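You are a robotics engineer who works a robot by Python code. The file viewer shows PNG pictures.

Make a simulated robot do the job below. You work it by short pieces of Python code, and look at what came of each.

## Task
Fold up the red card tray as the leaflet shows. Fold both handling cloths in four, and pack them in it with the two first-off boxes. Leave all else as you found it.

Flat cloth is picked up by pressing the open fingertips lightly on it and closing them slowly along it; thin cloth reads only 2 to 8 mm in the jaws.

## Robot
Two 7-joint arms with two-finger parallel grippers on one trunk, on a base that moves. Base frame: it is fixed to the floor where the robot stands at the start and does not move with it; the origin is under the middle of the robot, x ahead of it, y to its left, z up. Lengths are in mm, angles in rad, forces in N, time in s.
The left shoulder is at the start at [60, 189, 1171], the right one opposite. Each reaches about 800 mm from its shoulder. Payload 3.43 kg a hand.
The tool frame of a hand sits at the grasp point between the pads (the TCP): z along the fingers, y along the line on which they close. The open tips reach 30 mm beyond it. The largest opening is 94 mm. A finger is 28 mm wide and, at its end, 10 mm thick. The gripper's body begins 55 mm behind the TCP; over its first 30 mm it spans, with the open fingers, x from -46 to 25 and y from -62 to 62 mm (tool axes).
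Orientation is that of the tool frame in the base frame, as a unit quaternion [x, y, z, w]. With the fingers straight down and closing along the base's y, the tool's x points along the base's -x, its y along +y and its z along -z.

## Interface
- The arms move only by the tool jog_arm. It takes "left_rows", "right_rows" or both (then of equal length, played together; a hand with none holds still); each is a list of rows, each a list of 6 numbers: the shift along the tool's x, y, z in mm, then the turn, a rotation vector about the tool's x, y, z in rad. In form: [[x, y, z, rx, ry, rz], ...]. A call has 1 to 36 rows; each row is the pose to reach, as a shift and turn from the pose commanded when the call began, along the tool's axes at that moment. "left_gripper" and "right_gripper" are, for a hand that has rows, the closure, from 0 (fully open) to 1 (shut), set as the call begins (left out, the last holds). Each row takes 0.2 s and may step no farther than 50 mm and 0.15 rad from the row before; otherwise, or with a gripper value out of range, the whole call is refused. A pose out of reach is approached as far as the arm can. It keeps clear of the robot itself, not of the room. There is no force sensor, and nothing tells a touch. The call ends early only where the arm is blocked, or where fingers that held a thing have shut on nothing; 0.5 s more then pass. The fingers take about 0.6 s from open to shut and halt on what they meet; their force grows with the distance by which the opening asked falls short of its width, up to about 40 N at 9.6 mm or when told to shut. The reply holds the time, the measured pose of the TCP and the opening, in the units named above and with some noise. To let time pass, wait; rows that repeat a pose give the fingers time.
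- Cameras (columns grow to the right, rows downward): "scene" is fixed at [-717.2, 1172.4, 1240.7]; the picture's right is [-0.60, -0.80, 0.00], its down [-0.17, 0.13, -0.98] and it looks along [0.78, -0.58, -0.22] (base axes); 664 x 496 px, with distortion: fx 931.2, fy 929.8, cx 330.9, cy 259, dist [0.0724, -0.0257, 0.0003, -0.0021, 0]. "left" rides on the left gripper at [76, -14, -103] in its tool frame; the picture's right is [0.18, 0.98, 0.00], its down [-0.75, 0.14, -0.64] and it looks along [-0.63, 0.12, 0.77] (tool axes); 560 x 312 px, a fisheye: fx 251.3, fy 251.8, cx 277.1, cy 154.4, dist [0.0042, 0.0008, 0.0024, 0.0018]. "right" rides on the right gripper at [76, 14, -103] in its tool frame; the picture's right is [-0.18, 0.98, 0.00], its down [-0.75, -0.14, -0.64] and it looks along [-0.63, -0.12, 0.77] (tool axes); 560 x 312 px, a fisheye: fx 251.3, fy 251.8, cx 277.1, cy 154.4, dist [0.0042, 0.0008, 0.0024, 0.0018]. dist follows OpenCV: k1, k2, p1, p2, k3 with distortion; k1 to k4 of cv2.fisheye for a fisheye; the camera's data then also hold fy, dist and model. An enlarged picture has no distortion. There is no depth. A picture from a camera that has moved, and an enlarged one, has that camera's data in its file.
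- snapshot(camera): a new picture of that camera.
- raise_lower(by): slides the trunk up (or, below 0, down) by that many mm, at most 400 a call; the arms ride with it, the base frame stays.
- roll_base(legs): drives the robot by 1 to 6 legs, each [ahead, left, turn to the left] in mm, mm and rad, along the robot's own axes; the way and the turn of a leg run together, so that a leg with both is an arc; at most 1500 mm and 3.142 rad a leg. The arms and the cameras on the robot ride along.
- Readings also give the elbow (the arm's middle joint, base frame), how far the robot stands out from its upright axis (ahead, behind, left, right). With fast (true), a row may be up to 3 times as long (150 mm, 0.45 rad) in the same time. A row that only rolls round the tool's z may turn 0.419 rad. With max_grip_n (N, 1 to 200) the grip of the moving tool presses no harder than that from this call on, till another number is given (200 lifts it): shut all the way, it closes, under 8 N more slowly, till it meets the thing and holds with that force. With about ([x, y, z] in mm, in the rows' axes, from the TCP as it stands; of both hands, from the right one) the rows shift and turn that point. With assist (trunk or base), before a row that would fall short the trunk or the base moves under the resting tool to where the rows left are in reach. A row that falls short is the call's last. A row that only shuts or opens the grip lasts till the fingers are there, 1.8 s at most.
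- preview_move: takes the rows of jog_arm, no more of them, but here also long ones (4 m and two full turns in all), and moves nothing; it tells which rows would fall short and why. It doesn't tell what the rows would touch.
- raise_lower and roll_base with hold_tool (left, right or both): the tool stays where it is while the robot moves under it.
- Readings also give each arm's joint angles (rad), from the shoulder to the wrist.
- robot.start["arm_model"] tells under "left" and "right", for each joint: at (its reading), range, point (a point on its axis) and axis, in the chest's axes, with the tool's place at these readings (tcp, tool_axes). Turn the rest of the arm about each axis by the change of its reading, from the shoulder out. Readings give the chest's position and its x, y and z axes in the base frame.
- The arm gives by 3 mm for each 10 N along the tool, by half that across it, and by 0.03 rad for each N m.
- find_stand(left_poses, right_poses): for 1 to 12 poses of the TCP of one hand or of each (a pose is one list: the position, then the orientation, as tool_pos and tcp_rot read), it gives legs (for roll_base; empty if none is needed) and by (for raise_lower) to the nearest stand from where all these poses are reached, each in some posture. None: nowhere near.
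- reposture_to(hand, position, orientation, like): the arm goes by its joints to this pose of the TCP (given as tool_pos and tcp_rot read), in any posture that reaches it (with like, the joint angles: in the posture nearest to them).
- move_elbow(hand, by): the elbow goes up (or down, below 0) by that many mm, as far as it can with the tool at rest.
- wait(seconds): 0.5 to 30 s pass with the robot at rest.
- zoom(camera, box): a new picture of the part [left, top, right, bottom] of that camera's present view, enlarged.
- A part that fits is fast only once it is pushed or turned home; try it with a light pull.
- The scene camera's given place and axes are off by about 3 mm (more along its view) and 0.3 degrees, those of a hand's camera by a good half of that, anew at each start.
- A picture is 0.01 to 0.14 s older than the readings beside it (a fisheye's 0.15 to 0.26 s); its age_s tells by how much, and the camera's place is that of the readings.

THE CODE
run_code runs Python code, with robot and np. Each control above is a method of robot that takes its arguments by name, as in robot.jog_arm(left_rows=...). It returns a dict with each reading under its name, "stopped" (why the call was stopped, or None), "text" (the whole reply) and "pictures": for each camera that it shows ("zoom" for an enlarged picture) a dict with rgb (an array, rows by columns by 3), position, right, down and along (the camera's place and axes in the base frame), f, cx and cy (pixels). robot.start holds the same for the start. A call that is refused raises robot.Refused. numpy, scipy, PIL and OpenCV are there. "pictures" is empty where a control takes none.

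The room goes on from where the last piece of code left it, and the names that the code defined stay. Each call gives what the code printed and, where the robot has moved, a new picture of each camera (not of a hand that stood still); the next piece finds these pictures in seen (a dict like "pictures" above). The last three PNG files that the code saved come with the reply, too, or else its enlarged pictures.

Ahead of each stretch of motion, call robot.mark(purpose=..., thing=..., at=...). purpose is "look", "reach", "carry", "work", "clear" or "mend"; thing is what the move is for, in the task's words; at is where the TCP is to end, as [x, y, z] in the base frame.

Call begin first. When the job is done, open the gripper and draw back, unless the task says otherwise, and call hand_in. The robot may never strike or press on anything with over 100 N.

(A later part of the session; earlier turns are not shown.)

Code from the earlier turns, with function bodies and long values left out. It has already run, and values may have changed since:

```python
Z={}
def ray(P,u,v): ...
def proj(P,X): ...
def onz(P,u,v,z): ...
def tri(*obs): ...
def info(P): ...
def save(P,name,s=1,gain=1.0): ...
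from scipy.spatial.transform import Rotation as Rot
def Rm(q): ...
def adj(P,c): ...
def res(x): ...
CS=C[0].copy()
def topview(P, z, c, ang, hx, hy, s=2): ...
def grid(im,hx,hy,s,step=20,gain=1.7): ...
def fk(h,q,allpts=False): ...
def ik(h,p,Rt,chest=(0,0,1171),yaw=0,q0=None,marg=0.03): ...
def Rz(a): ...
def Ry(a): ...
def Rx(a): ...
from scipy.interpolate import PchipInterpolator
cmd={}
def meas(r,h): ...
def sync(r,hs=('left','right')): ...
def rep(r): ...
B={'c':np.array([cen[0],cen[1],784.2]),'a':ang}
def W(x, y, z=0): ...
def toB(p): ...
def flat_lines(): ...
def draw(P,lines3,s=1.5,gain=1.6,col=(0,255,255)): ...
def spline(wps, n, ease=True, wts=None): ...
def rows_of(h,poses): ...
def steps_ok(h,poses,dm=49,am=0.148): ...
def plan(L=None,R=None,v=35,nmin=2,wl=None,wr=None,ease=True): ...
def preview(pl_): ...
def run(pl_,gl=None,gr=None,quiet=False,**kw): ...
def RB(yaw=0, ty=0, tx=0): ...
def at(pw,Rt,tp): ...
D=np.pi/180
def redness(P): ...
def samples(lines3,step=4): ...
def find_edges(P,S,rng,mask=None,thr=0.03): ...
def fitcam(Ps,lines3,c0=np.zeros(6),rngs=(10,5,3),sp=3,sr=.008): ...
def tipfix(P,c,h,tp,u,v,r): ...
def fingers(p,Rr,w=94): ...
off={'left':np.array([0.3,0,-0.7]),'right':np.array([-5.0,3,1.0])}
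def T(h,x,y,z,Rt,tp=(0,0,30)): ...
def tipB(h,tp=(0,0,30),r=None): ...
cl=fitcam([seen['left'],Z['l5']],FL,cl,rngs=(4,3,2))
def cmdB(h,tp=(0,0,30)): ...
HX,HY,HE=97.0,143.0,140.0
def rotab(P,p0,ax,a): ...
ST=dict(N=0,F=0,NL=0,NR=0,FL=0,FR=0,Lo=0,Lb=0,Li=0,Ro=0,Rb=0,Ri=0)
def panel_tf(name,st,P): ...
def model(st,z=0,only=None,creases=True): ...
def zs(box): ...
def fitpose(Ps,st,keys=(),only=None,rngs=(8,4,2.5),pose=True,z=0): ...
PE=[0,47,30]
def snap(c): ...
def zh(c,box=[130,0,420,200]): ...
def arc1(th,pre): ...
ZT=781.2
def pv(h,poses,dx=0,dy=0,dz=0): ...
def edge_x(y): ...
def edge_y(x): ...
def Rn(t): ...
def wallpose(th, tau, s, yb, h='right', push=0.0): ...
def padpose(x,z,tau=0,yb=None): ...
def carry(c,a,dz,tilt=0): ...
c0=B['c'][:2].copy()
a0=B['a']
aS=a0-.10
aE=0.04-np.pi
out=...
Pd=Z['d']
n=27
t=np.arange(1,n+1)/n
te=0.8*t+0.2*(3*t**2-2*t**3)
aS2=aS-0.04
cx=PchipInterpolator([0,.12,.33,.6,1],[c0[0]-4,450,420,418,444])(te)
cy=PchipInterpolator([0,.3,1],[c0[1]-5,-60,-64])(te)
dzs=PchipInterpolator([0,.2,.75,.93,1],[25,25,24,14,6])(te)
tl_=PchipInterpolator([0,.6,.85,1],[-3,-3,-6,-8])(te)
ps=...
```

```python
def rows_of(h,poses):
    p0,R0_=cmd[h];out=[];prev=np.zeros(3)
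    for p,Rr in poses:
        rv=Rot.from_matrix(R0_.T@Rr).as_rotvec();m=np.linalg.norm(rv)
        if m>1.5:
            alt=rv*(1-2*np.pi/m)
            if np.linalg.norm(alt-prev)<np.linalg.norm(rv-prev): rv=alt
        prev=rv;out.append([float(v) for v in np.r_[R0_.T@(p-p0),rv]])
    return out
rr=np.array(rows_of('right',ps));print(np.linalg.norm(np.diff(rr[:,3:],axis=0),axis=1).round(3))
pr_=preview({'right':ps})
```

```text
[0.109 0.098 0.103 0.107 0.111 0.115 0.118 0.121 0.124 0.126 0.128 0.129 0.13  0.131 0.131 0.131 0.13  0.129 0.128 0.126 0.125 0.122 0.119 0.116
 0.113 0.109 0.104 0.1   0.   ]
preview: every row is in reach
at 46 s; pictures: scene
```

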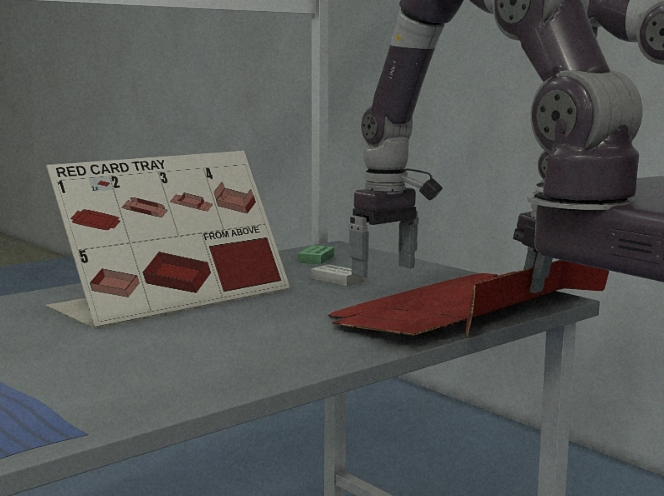

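```python
robot.mark(purpose='carry',thing='red card tray',at=[float(v) for v in ps[-1][0]])
r=run({'right':ps})
B['c']=np.array([444.,-64,784.2]);B['a']=0.04
ST.update(N=1,NL=0,NR=0,F=95,FL=-36,FR=-36)
Pa=zs([320,220,640,380])
save(draw(Pa,model(ST)),'a.png')
```

```text
t=52.5 stopped=None
 left p=[399.8 216.3 929.8] w=94.0 q=[-0.01  0.53  0.45  1.71 -0.    0.45  0.07] dp=[-0.2  1.3 -0.2] dr=[0.002 0.    0.002]
 right p=[532.2 -12.8 829.8] w=6.4 q=[-0.29  1.37 -0.14  1.21 -0.04  0.61  1.85] dp=[ 0.1 -0.4  2.1] dr=[-0.003 -0.002  0.004]
right joints allow a turn about the tool's z of: [1.047, -4.712]
at 53 s; pictures: scene, right, a.png
```

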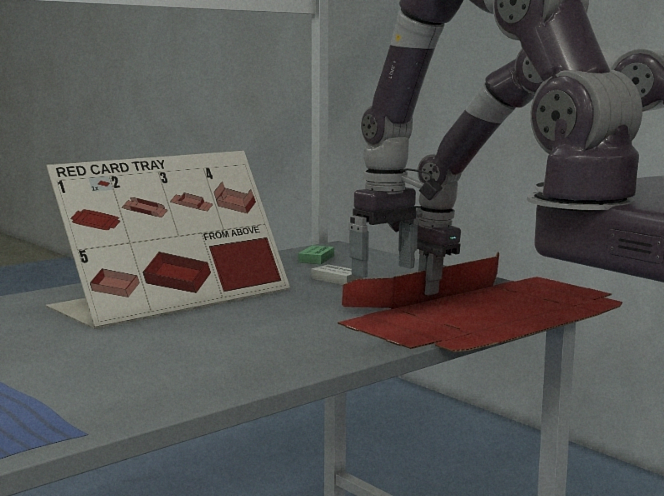

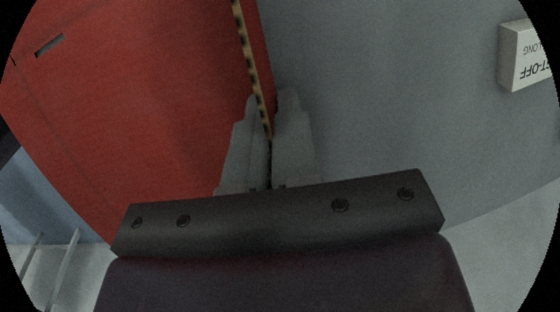

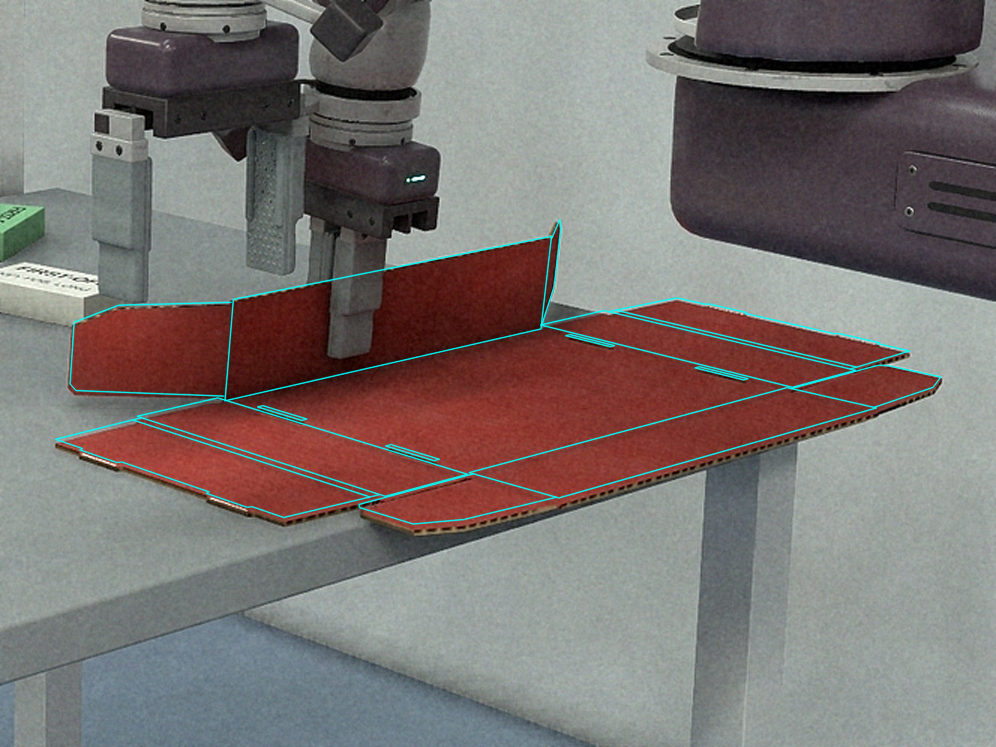

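```python
fitpose([Pa,zs([330,280,500,370]),zs([480,250,640,355])],ST,rngs=(8,4,2.5),only=['base','Lo','Li','Ro','Ri','N','NL','NR']);print(B)
p0,Rr0=cmd['right'];YB=-64
def Ryaw(yaw,ty=0): return RB(yaw*D,ty*D)
wpR=[(p0+[0,0,3],Rr0),(p0+[-6,-3,70],Rr0),T('right',10,-20,95,Ryaw(-30)),T('right',-60,-70,90,Ryaw(35)),T('right',-130,-85,62,Ryaw(90,-8)),
     T('right',-183,-80,12,Rn(28),PE),T('right',-168,YB,-15,Rn(38),PE),T('right',-152,YB,-19,Rn(38),PE)]
RL=RB()
pl0,Rl0=cmd['left']
wpL=[(pl0+[0,-1,0],Rl0),T('left',-15,180,100,RL),T('left',-8,75,60,RL),T('left',-8,62,8,RL),T('left',-8,62,-8,RL)]
pl_=plan(L=wpL,R=wpR,v=45,wl=[130,70,70,45,25],wr=[25,55,220,230,200,90,45,25])
print(len(pl_['right']))
for (p,Rr),(q,_) in zip(pl_['right'],pl_['left']): print(toB(p).round(),toB(q).round())
preview(pl_)
```

```text
moved [-7.15  6.46  0.26] {} n 797 med 0.54
{'c': array([436.845, -57.545, 784.2  ]), 'a': np.float64(0.04447056680329815)}
Traceback (most recent call last):
  File "code48", line 10, in <module>
    pl_=plan(L=wpL,R=wpR,v=45,wl=[130,70,70,45,25],wr=[25,55,220,230,200,90,45,25])
  File "code12", line 29, in plan
    raise ValueError('too long')
ValueError: too long
at 53 s; pictures: 172_zoom.png, 173_zoom.png
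```

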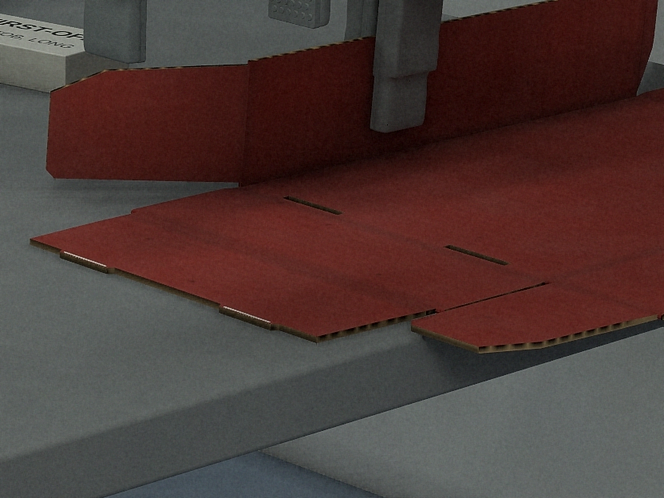

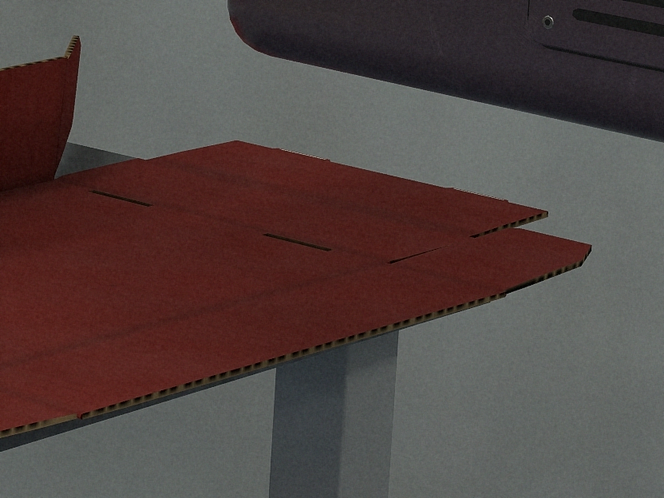

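```python
B['c']=np.array([441.,-61,784.2]);B['a']=0.042
Pl=adj(snap('left'),cl);Pl2=adj(zh('left',[0,0,320,200]),cl)
fitpose([Pl,Pl2],ST,rngs=(8,5,3,2),only=['base','Lo','Li','Ro','Ri','N','NL','NR']);print(B)
save(draw(Pl,model(ST),2),'a.png')
wpR=[(p0+[0,0,3],Rr0),(p0+[-6,-3,70],Rr0),T('right',10,-20,95,Ryaw(-30)),T('right',-60,-70,90,Ryaw(35)),T('right',-130,-85,62,Ryaw(90,0))]
RL=RB()
wpL=[(pl0+[0,-1,0],Rl0),T('left',-15,190,105,RL),T('left',-8,75,75,RL),T('left',-8,62,35,RL)]
pl_=plan(L=wpL,R=wpR,v=45,wl=[110,70,70,35],wr=[50,75,200,215,185],ease=False)
print(len(pl_['right']))
for (p,Rr),(q,_) in zip(pl_['right'],pl_['left']): print(toB(p).round(),toB(q).round())
preview(pl_)
```

```text
moved [-4.32  3.17  0.23] {} n 340 med 0.49
{'c': array([436.682, -57.833, 784.2  ]), 'a': np.float64(0.04596451061835821)}
26
[97. 41. 45.] [-24. 274. 146.]
[97. 41. 48.] [-24. 274. 146.]
[96. 40. 75.] [-24. 274. 146.]
[ 93.  39. 107.] [-24. 274. 146.]
[ 89.  37. 115.] [-24. 274. 146.]
[ 82.  32. 118.] [-24. 274. 146.]
[ 72.  23. 120.] [-24. 274. 146.]
[ 60.  14. 121.] [-24. 274. 146.]
[ 47.   3. 122.] [-24. 273. 146.]
[ 34.  -8. 123.] [-24. 273. 146.]
[ 22. -18. 123.] [-24. 270. 146.]
[ 12. -26. 123.] [-23. 261. 145.]
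[  3. -33. 123.] [-21. 247. 144.]
[ -6. -41. 123.] [-19. 231. 142.]
[-15. -48. 122.] [-18. 213. 141.]
[-24. -55. 122.] [-16. 197. 139.]
[-33. -62. 121.] [-15. 180. 137.]
[-42. -67. 120.] [-13. 161. 134.]
[-51. -72. 119.] [-12. 139. 130.]
[-61. -75. 117.] [-10. 117. 125.]
[-71. -78. 115.] [ -9.  98. 120.]
[-81. -81. 111.] [ -9.  83. 113.]
[-92. -84. 107.] [ -8.  74. 106.]
[-103.  -86.  102.] [-8. 68. 96.]
[-114.  -87.   96.] [-8. 64. 83.]
[-125.  -88.   90.] [-8. 62. 68.]
preview: every row is in reach
at 53 s; pictures: scene, a.png
```

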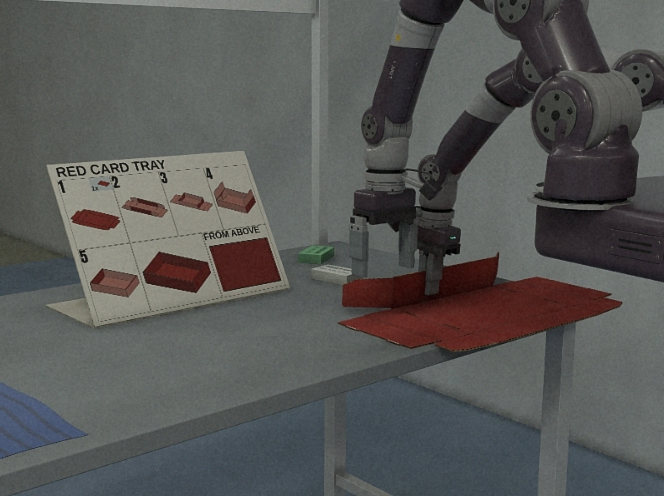

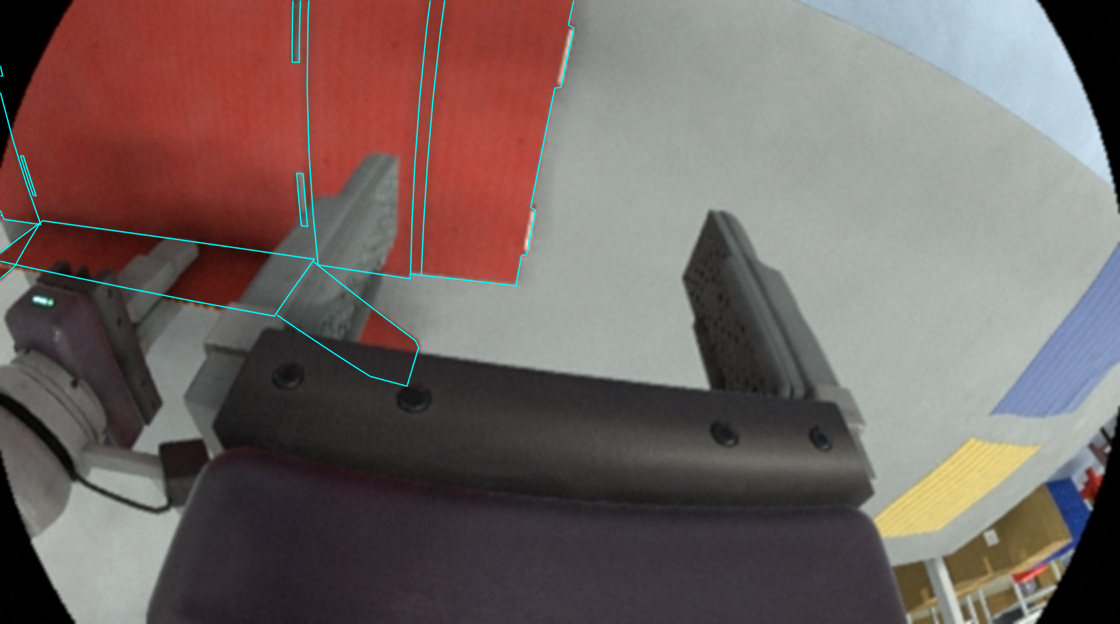

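```python
robot.mark(purpose='reach',thing='red card tray',at=[float(v) for v in wpR[-1][0]])
r=run(pl_,gr=0.0)
ST['F']=85
Pl=adj(snap('left'),cl);Pl2=adj(zh('left'),cl)
fitpose([Pl,Pl2],ST,rngs=(8,5,3,2),only=['base','Lo','Li','Ro','Ri','N','NL','NR']);print(B)
Pr=snap('right');Pr2=zh('right')
cr=fitcam([Pr,Pr2],model(ST,only=['base','Ro','Ri','N','NR'],creases=False),[-4,2.5,1,0,0,0],rngs=(5,3,2))
tipfix(Pr2,cr,'right',[14,47,30],403,275,r);tipfix(Pr2,cr,'right',[14,-47,30],161,319,r)
Pa=zs([320,220,640,380])
save(draw(Pa,model(ST)),'a.png');save(draw(adj(Pr,cr),model(ST),2),'b.png')
wp=[T('right',-183,-80,12,Rn(26),PE),T('right',-168,YB,-15,Rn(36),PE),T('right',-153,YB,-19,Rn(36),PE)]
pl_=plan(L=[T('left',-8,62,6,RL),T('left',-8,62,-9,RL)],R=wp,v=22,nmin=8,wl=[30,25])
preview(pl_)
```

```text
t=59.1 stopped=None
 left p=[425.8   3.7 851.7] w=94.0 q=[-0.48  0.94  0.36  1.3   0.01  0.54  0.52] dp=[ 0.3 -0.  -0.4] dr=[-0.004  0.002 -0.002]
 right p=[ 316.4 -151.8  874.3] w=94.0 q=[-0.03  0.71  0.26  2.13  0.    0.03 -1.59] dp=[ 0.2 -0.3 -0.3] dr=[ 0.     0.    -0.002]
left joints allow a turn about the tool's z of: [3.491, -2.443] right joints allow a turn about the tool's z of: [6.283, -4.189]
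moved [ 0.84  0.25 -0.03] {} n 243 med 0.47
{'c': array([437.524, -57.579, 784.2  ]), 'a': np.float64(0.04551537283059578)}
fit [-4.048  3.456  3.056  0.001  0.002  0.001] n 222 med 0.47
right [14, 47, 30] told [-172.3 -102.5   60.1] seen [-177.5  -99.2   63.4]
right [14, -47, 30] told [ -78.3 -102.7   60.1] seen [-82.1 -98.5  63.4]
preview: every row is in reach
at 59 s; pictures: scene, right, left, a.png, b.png
```

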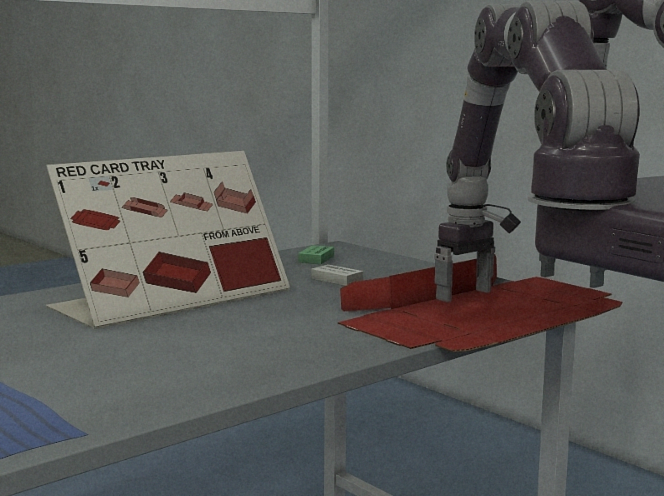

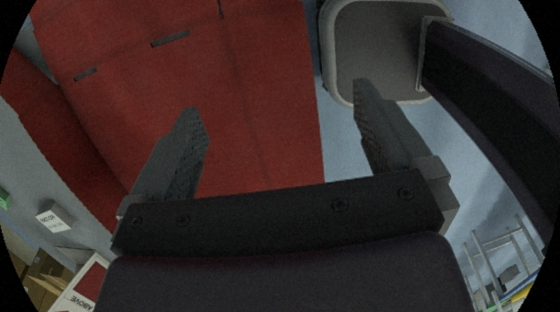

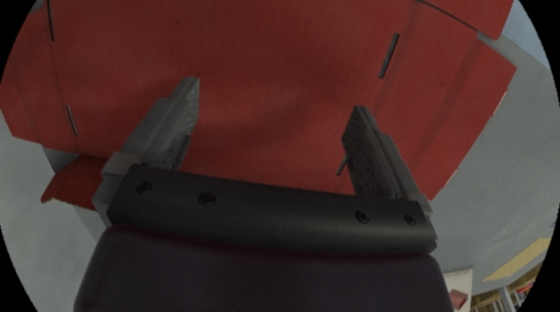

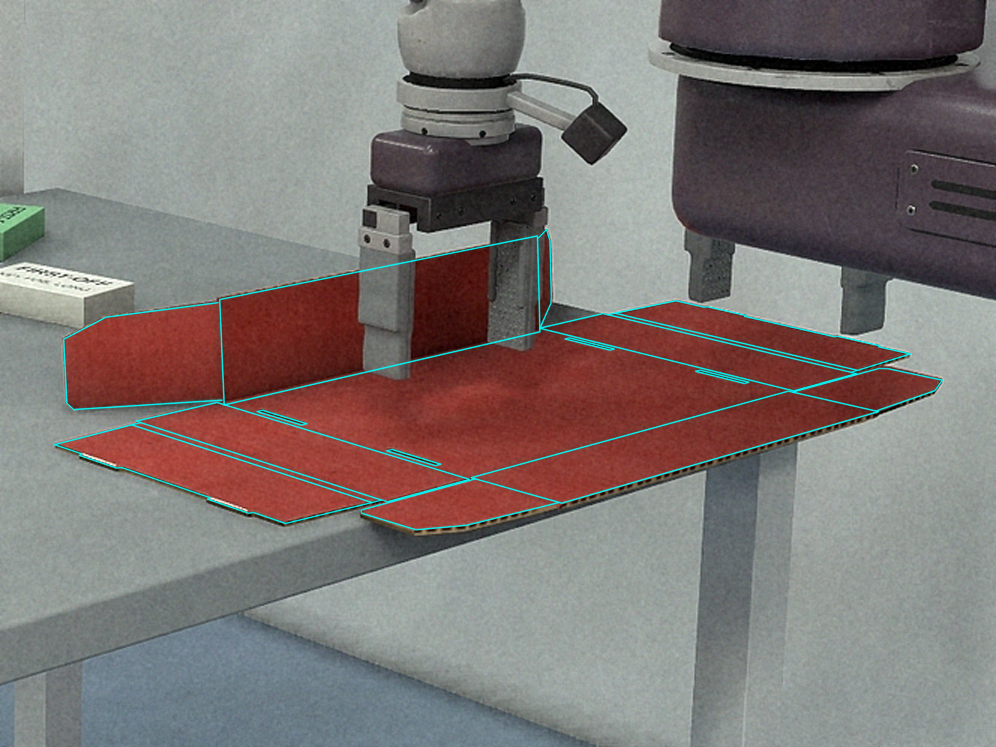

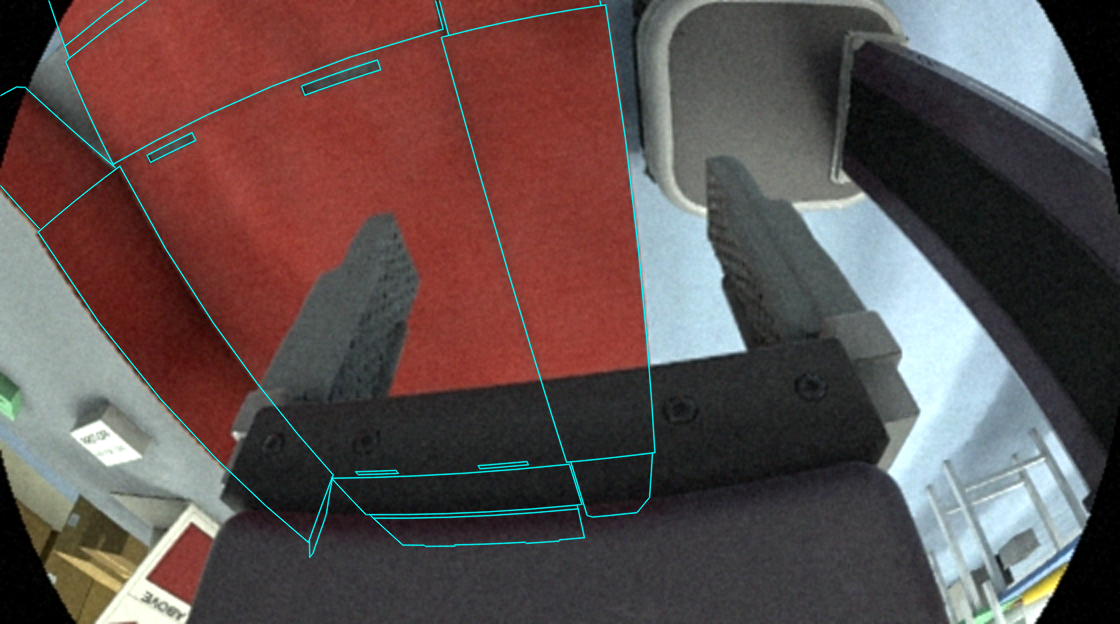

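```python
robot.mark(purpose='reach',thing='red card tray',at=[float(v) for v in wp[-1][0]])
r=run(pl_,quiet=True)
spec=[(1,36,20,0),(8,35,20,0),(17,33,20,0.5),(27,31,19,1),(38,28,18,1.5),(50,24,17,2),(62,20,16,2.5)]
ps=[wallpose(t,tau,s,YB,push=pu) for t,tau,s,pu in spec]
robot.mark(purpose='work',thing='red card tray',at=[float(v) for v in ps[-1][0]])
if not r['stopped']: r=run({'right':ps})
print(r['chest axes'])
ST['N']=58
Pl=adj(snap('left'),cl);Pl2=adj(zh('left'),cl)
fitpose([Pl,Pl2],ST,rngs=(8,5,3,2),only=['base','Lo','Li','Ro','Ri']);print(B)
print(tipB('left'),tipB('right',PE))
Pa=zs([320,220,640,380])
save(draw(Pa,model(ST)),'a.png');save(zs([520,270,610,337]),'b.png',1.2,2)
```

```text
t=63.8 stopped=None
 left p=[429.1   3.1 818. ] w=94.0 q=[-0.48  1.05  0.33  1.24 -0.    0.52  0.54] dp=[ 2.7 -0.9  9.9] dr=[ 0.    -0.004  0.01 ]
 right p=[ 357.2 -128.9  865.1] w=94.0 q=[-0.1   0.63  0.5   2.05  0.06 -0.38 -1.58] dp=[-2.6 -0.7 -1.1] dr=[-0.005  0.014 -0.   ]
right joints allow a turn about the tool's z of: [4.538, -1.396]
[[1.0, -0.0028, 0.0004], [0.0028, 1.0, 0.0006], [-0.0004, -0.0006, 1.0]]
moved [ 3.93 -0.37  0.81] {} n 178 med 0.47
{'c': array([441.451, -57.949, 784.2  ]), 'a': np.float64(0.059633483494355585)}
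[-8.271 61.673  0.9  ] [-128.14   -62.51    38.705]
at 64 s; pictures: scene, right, left, a.png, b.png
```

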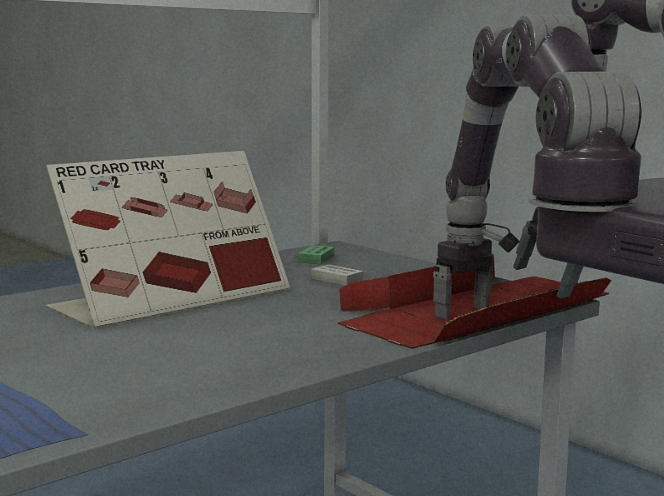

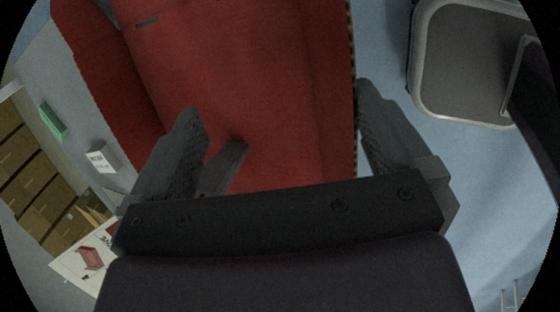

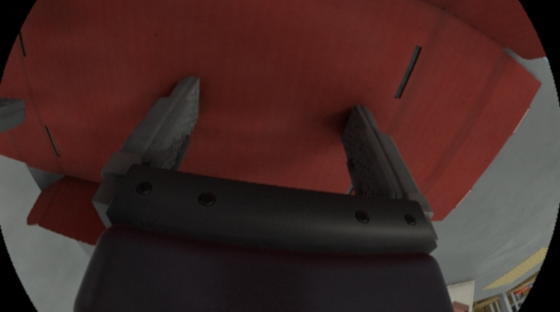

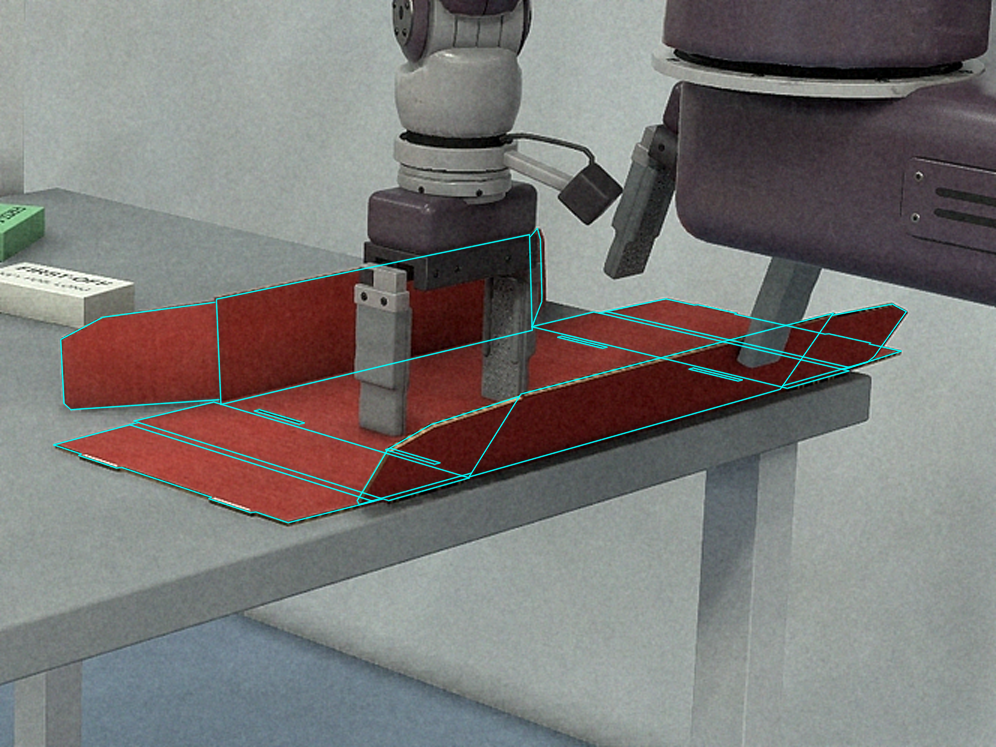

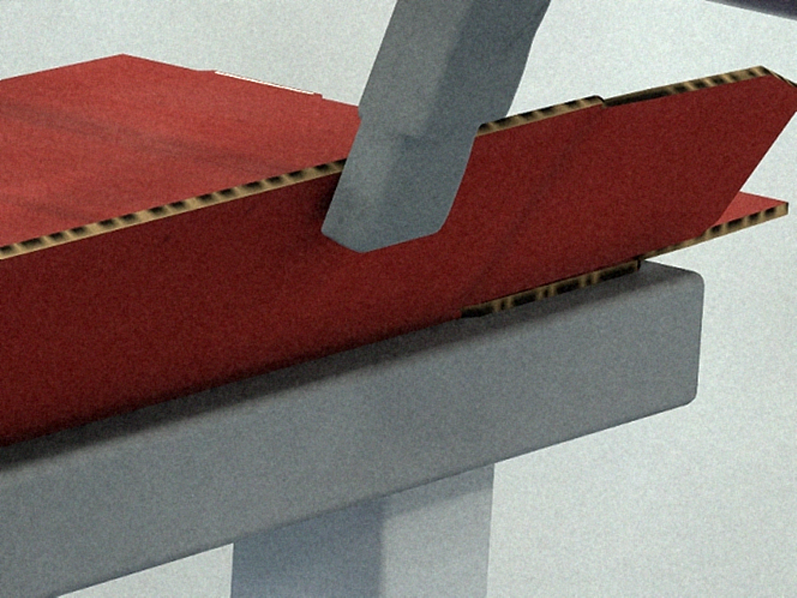

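```python
YB=-64
spec=[(68,18,15,3),(80,12,14,4),(93,6,14,5),(106,2,14,6),(119,0,14,6),(130,0,14,6),(137,0,14,6)]
ps=[wallpose(t,tau,s,YB,push=pu) for t,tau,s,pu in spec]
preview({'right':ps})
robot.mark(purpose='work',thing='red card tray',at=[float(v) for v in ps[-1][0]])
r=run({'right':ps});print(r['chest axes'])
ST['N']=135
Pl=adj(snap('left'),cl);Pl2=adj(zh('left'),cl)
fitpose([Pl,Pl2],ST,rngs=(8,5,3,2),only=['base','Lo','Li','Ro','Ri']);print(B)
print(tipB('left'),tipB('right',PE))
Pa=zs([320,220,640,380]);Pb=zs([400,280,520,370])
save(draw(Pa,model(ST)),'a.png');save(draw(Pb,model(ST,z=-3,only=['N','NL'])),'b.png')
```

```text
preview: every row is in reach
t=65.6 stopped=None
 left p=[429.3   3.2 818. ] w=94.0 q=[-0.48  1.05  0.33  1.24 -0.    0.52  0.54] dp=[ 2.9 -0.8  9.9] dr=[ 0.    -0.004  0.008]
 right p=[ 437.6 -125.8  843.6] w=94.0 q=[-0.08  0.99  0.17  1.59  0.    0.41 -1.56] dp=[-1.8 -0.6  2.6] dr=[0.001 0.021 0.003]
right joints allow a turn about the tool's z of: [2.443, -1.396]
[[1.0, -0.0028, 0.0007], [0.0028, 1.0, 0.0002], [-0.0007, -0.0002, 1.0]]
moved [3.07 1.07 1.28] {} n 139 med 0.03
{'c': array([444.521, -56.882, 784.2  ]), 'a': np.float64(0.08194991320377272)}
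[-9.832 61.12   0.9  ] [-65.452 -64.119  32.001]
at 66 s; pictures: scene, right, a.png, b.png
```

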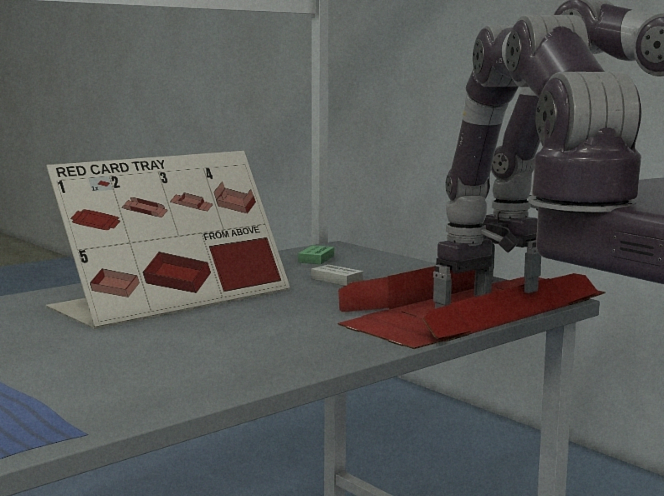

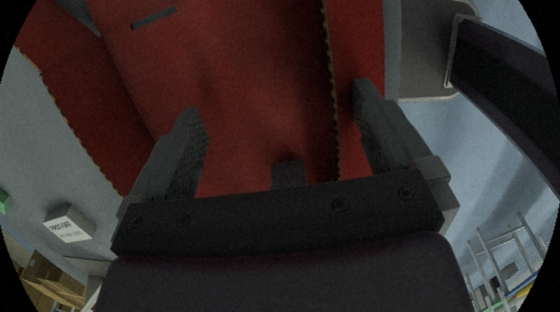

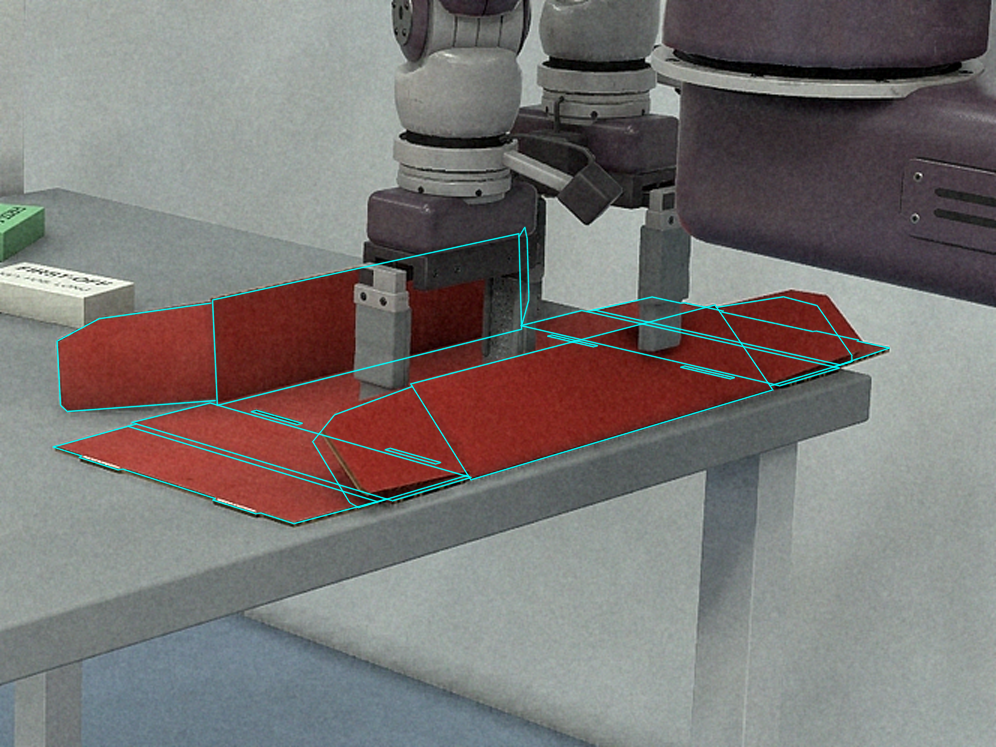

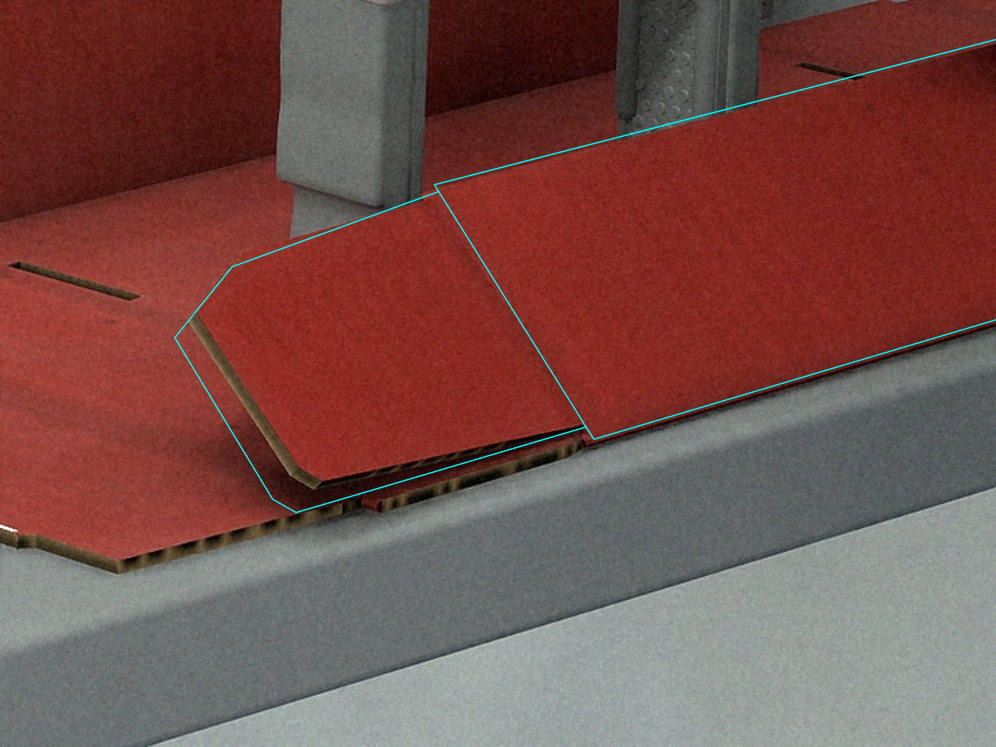

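```python
ps=[wallpose(t,0,14,YB,push=pu) for t,pu in[(141,4.5),(145,4.5)]]
robot.mark(purpose='work',thing='red card tray',at=[float(v) for v in ps[-1][0]])
r=run({'right':ps});print(r['chest axes'])
print(tipB('left'),tipB('right',PE))
ST['N']=143
Pb=zs([400,280,520,370])
fitpose([Pb],ST,keys=('N',),pose=False,only=['N'],rngs=(12,6,3),z=-3,)
L=model(ST,z=-3,only=['N'])
for a in(0,-20,-40): ST['NL']=a;L+=model(ST,z=-3,only=['NL'])
save(draw(Pb,L),'b.png')
```

```text
t=67.0 stopped=None
 left p=[429.3   3.4 818. ] w=94.0 q=[-0.48  1.05  0.33  1.24 -0.    0.52  0.54] dp=[ 2.9 -0.6  9.9] dr=[ 0.    -0.006  0.006]
 right p=[ 443.9 -124.5  840. ] w=94.0 q=[-0.08  1.02  0.16  1.55 -0.    0.44 -1.57] dp=[-3.  -0.6  3.4] dr=[-0.004  0.028 -0.001]
right joints allow a turn about the tool's z of: [2.443, -1.396]
[[1.0, -0.0028, 0.001], [0.0028, 1.0, 0.0001], [-0.001, -0.0001, 1.0]]
[-9.755 61.315  0.901] [-59.286 -64.327  28.746]
moved [0. 0. 0.] {'N': np.float64(140.6)} n 31 med 0.49
at 67 s; pictures: scene, right, b.png
```

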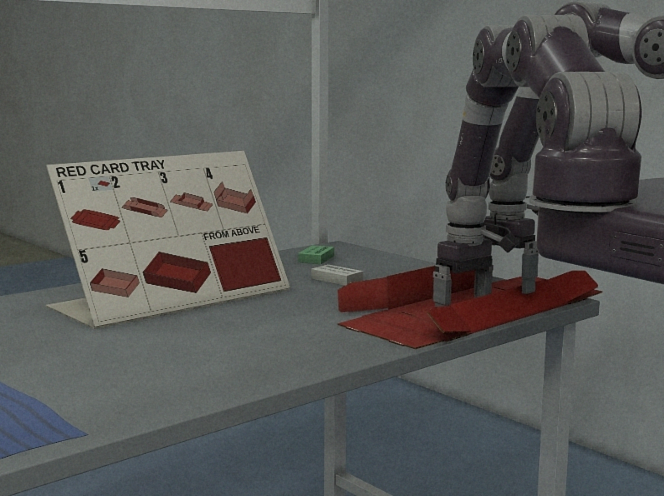

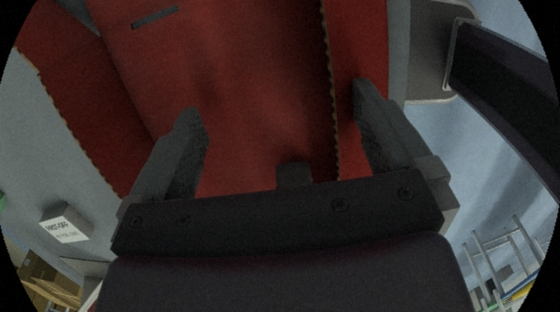

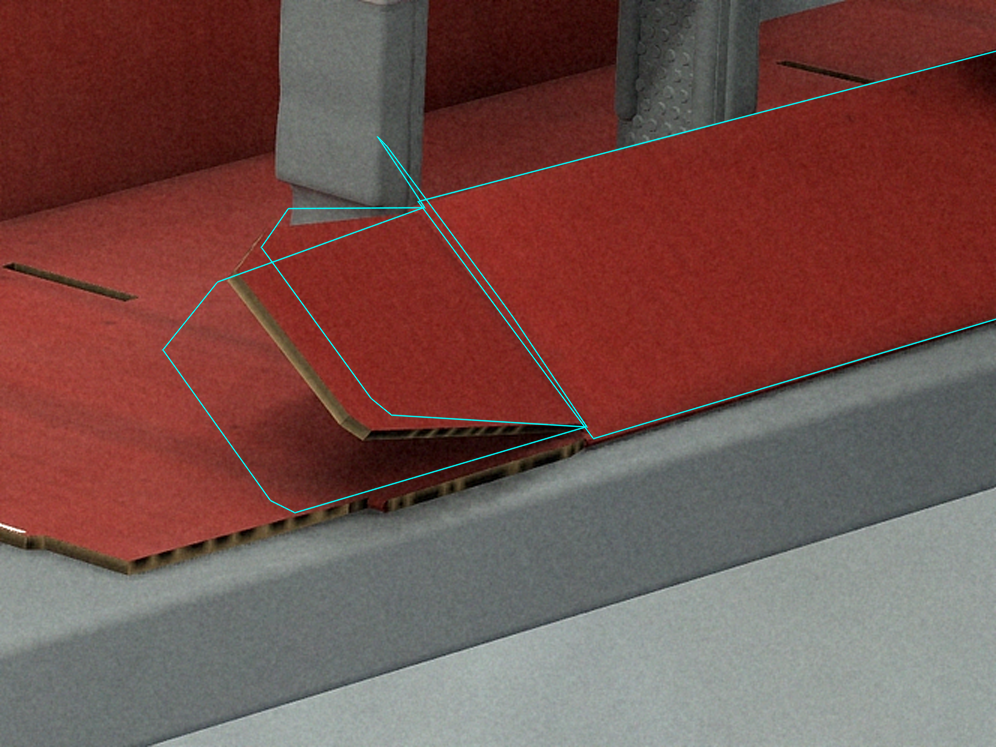

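```python
ps=[wallpose(t,0,14,YB,push=pu) for t,pu in[(152,5.5)]]
r=run({'right':ps});print(r['chest axes'])
r=robot.wait(seconds=1.5);rep(r)
print(tipB('left'),tipB('right',PE))
ST['N']=147
Pb=zs([400,280,520,370])
fitpose([Pb],ST,keys=('N',),pose=False,only=['N'],rngs=(12,6,3),z=-3,)
L=model(ST,z=-3,only=['N'])
for a in(0,-20,-40): ST['NL']=a;L+=model(ST,z=-3,only=['NL'])
save(draw(Pb,L),'b.png')
```

```text
t=68.4 stopped=None
 left p=[429.3   3.4 818. ] w=94.0 q=[-0.48  1.05  0.33  1.24 -0.01  0.52  0.54] dp=[ 2.9 -0.6  9.9] dr=[ 0.    -0.006  0.006]
 right p=[ 446.5 -124.2  836.2] w=94.0 q=[-0.08  1.04  0.15  1.52 -0.    0.46 -1.57] dp=[-3.7 -0.6  5.8] dr=[-0.004  0.037 -0.001]
right joints allow a turn about the tool's z of: [2.443, -1.396]
[[1.0, -0.0028, 0.0013], [0.0028, 1.0, 0.0001], [-0.0013, -0.0001, 1.0]]
t=69.9 stopped=None
 left p=[429.3   3.4 818. ] w=94.0 q=[-0.48  1.05  0.33  1.24 -0.    0.52  0.54] dp=[ 2.9 -0.6  9.9] dr=[ 0.    -0.006  0.006]
 right p=[ 448.1 -124.   834.2] w=94.0 q=[-0.08  1.04  0.16  1.52 -0.01  0.45 -1.56] dp=[-2.1 -0.4  3.8] dr=[-0.005  0.027 -0.001]
[-9.755 61.315  0.901] [-55.02  -64.216  22.881]
moved [-0. -0.  0.] {'N': np.float64(149.9)} n 30 med 0.54
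at 70 s; pictures: scene, right, b.png
```

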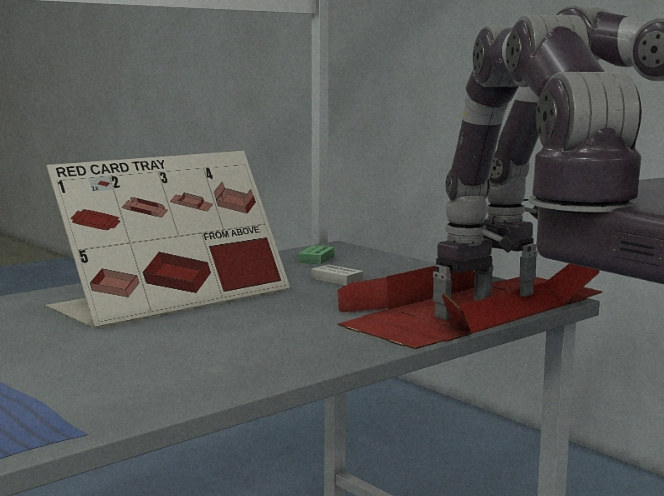

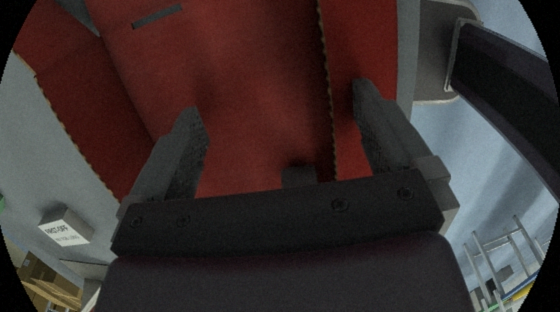

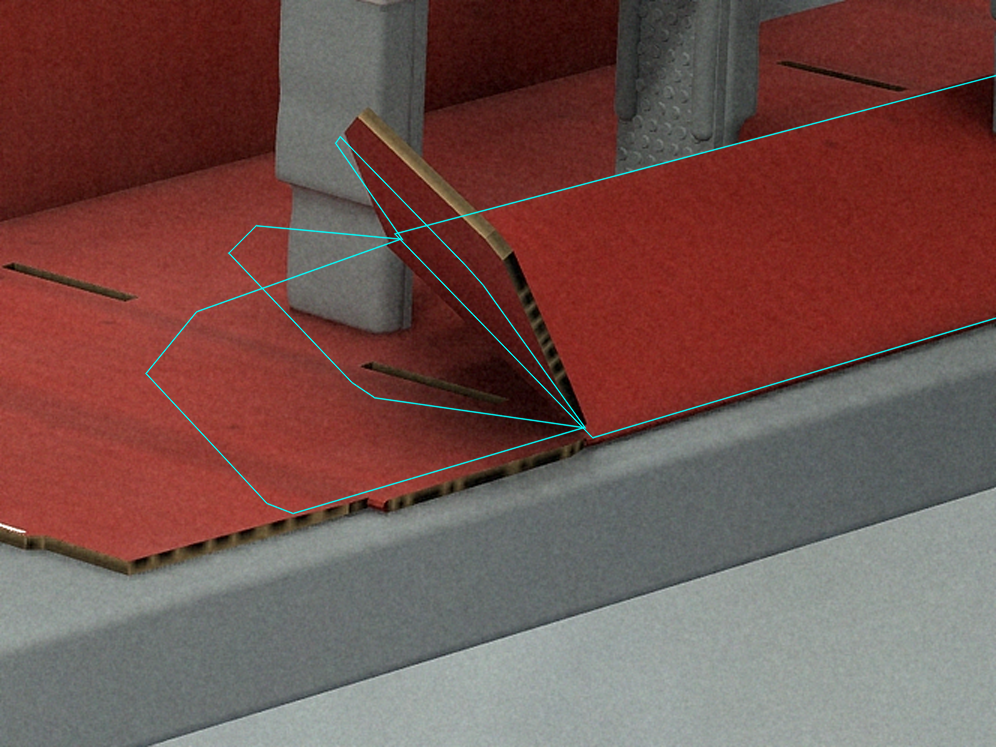

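```python
ps=[wallpose(t,0,14,yb,push=0) for t,yb in[(143,-64),(122,-64),(100,-64)]]+[padpose(-112,44,0,-68),padpose(-132,36,0,-85),padpose(-142,28,0,-112)]
robot.mark(purpose='reach',thing='red card tray',at=[float(v) for v in ps[-1][0]])
r=run({'right':ps})
Pl=adj(snap('left'),cl);Pl2=adj(zh('left'),cl)
fitpose([Pl,Pl2],ST,rngs=(8,5,3,2),only=['base','Lo','Li','Ro','Ri']);print(B)
ST.update(N=85,NL=-10,NR=-10)
Pb=zs([400,280,520,370]);Pc=zs([520,250,640,340])
save(draw(Pb,model(ST,z=-3,only=['N','NL','NR'])),'a.png');save(draw(Pc,model(ST,z=-3,only=['N','NL','NR'])),'b.png')
```

```text
t=71.7 stopped=None
 left p=[429.4   3.4 818. ] w=94.0 q=[-0.48  1.05  0.33  1.24 -0.    0.52  0.54] dp=[ 3.  -0.6  9.9] dr=[ 0.002 -0.002  0.006]
 right p=[ 365.3 -179.4  839.7] w=94.0 q=[ 0.06  0.83  0.32  1.85  0.01  0.14 -1.72] dp=[ 0.8 -0.6 -0.9] dr=[ 0.003  0.    -0.001]
right joints allow a turn about the tool's z of: [4.712, -1.222]
moved [2.27 0.63 0.9 ] {} n 196 med 0.5
{'c': array([446.79 , -56.254, 784.2  ]), 'a': np.float64(0.09771811821659546)}
at 72 s; pictures: scene, right, a.png, b.png
```

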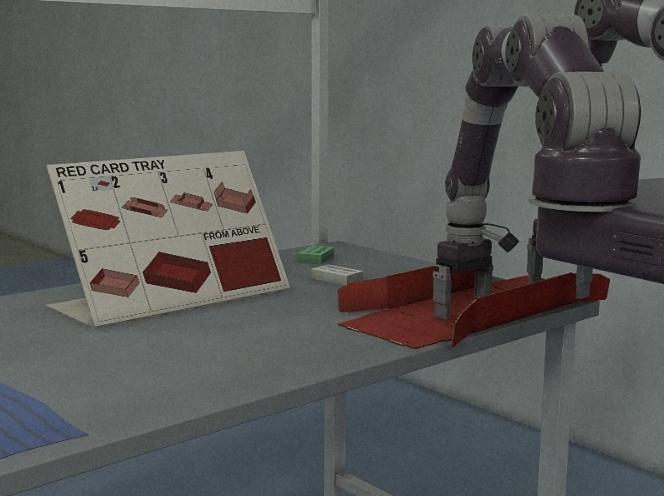

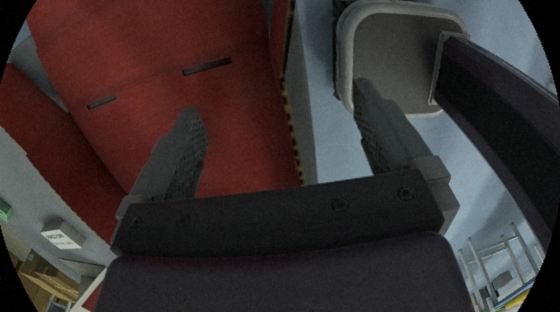

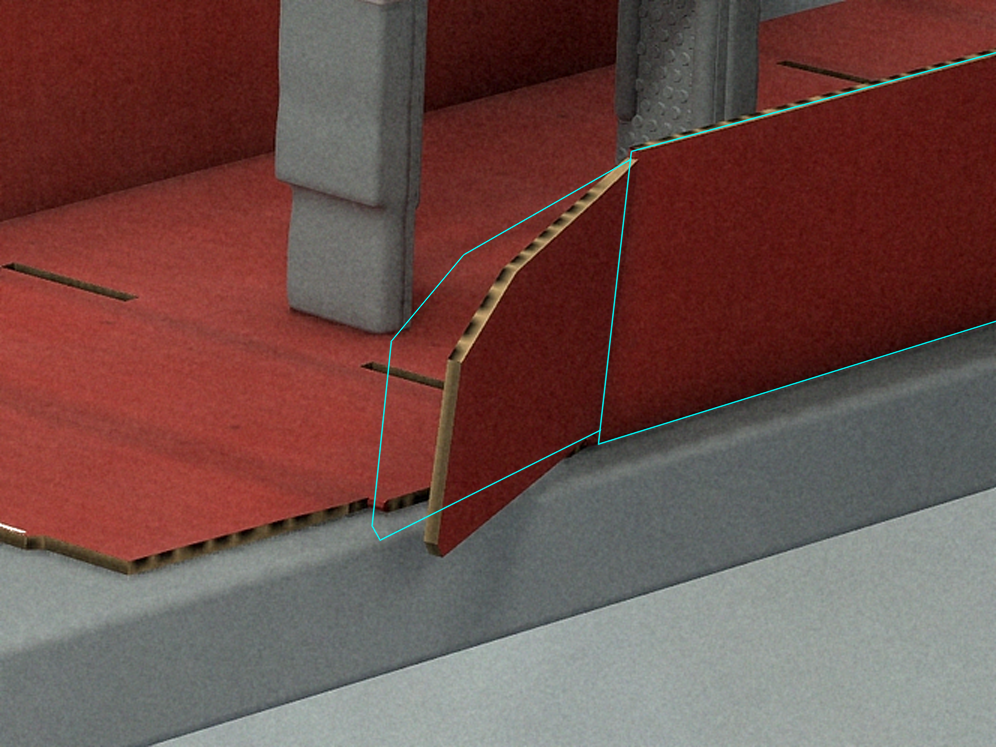

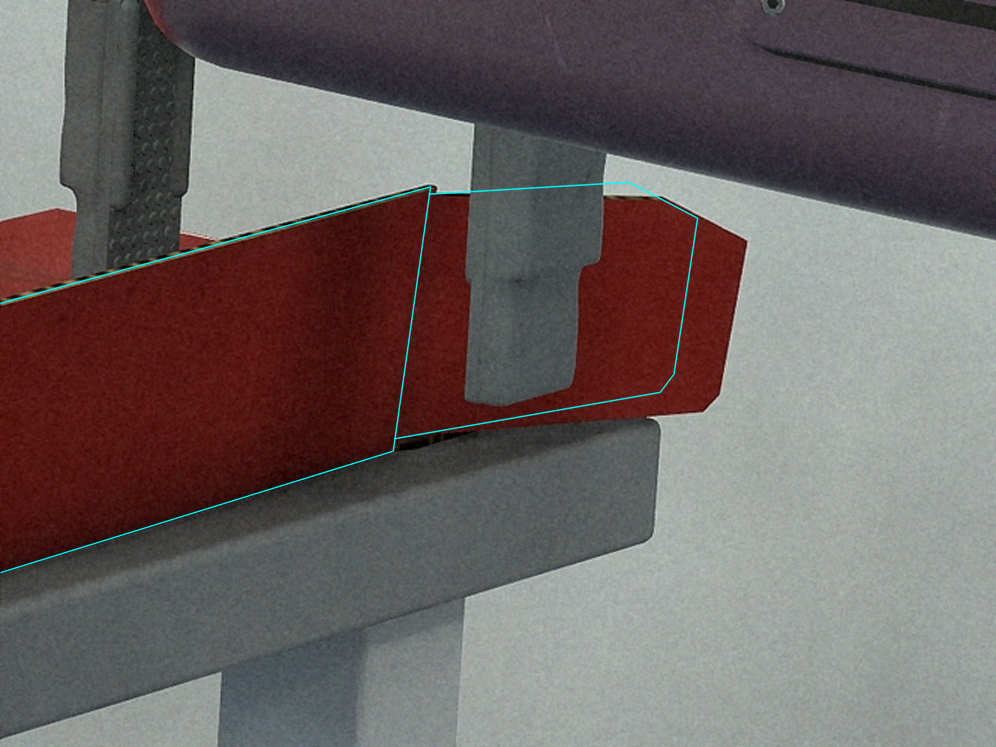

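```python
ST.update(N=84.5,NL=-20,NR=-20)
def ear_pe(phi,rho=60):
    # pad line of the pushing finger for a near-right ear at angle phi
    f=phi*D;d=np.array([np.sin(f),-np.cos(f)]);n=np.array([np.cos(f),np.sin(f)])
    c=np.array([-HX,-HE])+rho*d-1.5*n
    sx=np.interp(phi,[75,105],[1.5,-16]);sy=np.interp(phi,[-15,15],[-14,14])
    return c-np.array([sx,sy])
ZE=14
ps=[padpose(-141,22,0,-140),padpose(-136,16,0,-168),padpose(-122,ZE,0,-186)]+[padpose(ear_pe(f)[0],ZE,0,ear_pe(f)[1]) for f in(0,22,46,70,94,116,134,145)]
for p,Rr in ps: print((toB(p+Rr@np.array(PE))+off['right']).round(1))
preview({'right':ps})
robot.mark(purpose='work',thing='red card tray',at=[float(v) for v in ps[-1][0]])
r=run({'right':ps})
ST['NR']=145
Pc=zs([450,230,640,350])
save(draw(Pc,model(ST)),'a.png');save(draw(adj(zh('right'),cr),model(ST)),'b.png')
```

```text
[-141. -140.   22.]
[-136. -168.   16.]
[-122. -186.   14.]
[-100. -200.   14.]
[ -77.4 -210.2   14. ]
[ -56.4 -196.8   14. ]
[ -42.6 -175.9   14. ]
[ -27.5 -151.3   14. ]
[ -26.4 -129.    14. ]
[ -36.8 -113.4   14. ]
[ -45.4 -105.7   14. ]
preview: every row is in reach
t=74.2 stopped=None
 left p=[429.4   3.4 818. ] w=94.0 q=[-0.48  1.05  0.33  1.24 -0.    0.52  0.54] dp=[ 3.  -0.6  9.9] dr=[ 0.002 -0.002  0.006]
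 right p=[ 465.  -164.2  826.4] w=94.0 q=[ 0.01  1.06  0.19  1.45  0.    0.44 -1.68] dp=[ 0.7 -0.4 -0.2] dr=[ 0.002 -0.004 -0.   ]
right joints allow a turn about the tool's z of: [4.712, -1.222]
at 74 s; pictures: scene, right, a.png, b.png
```

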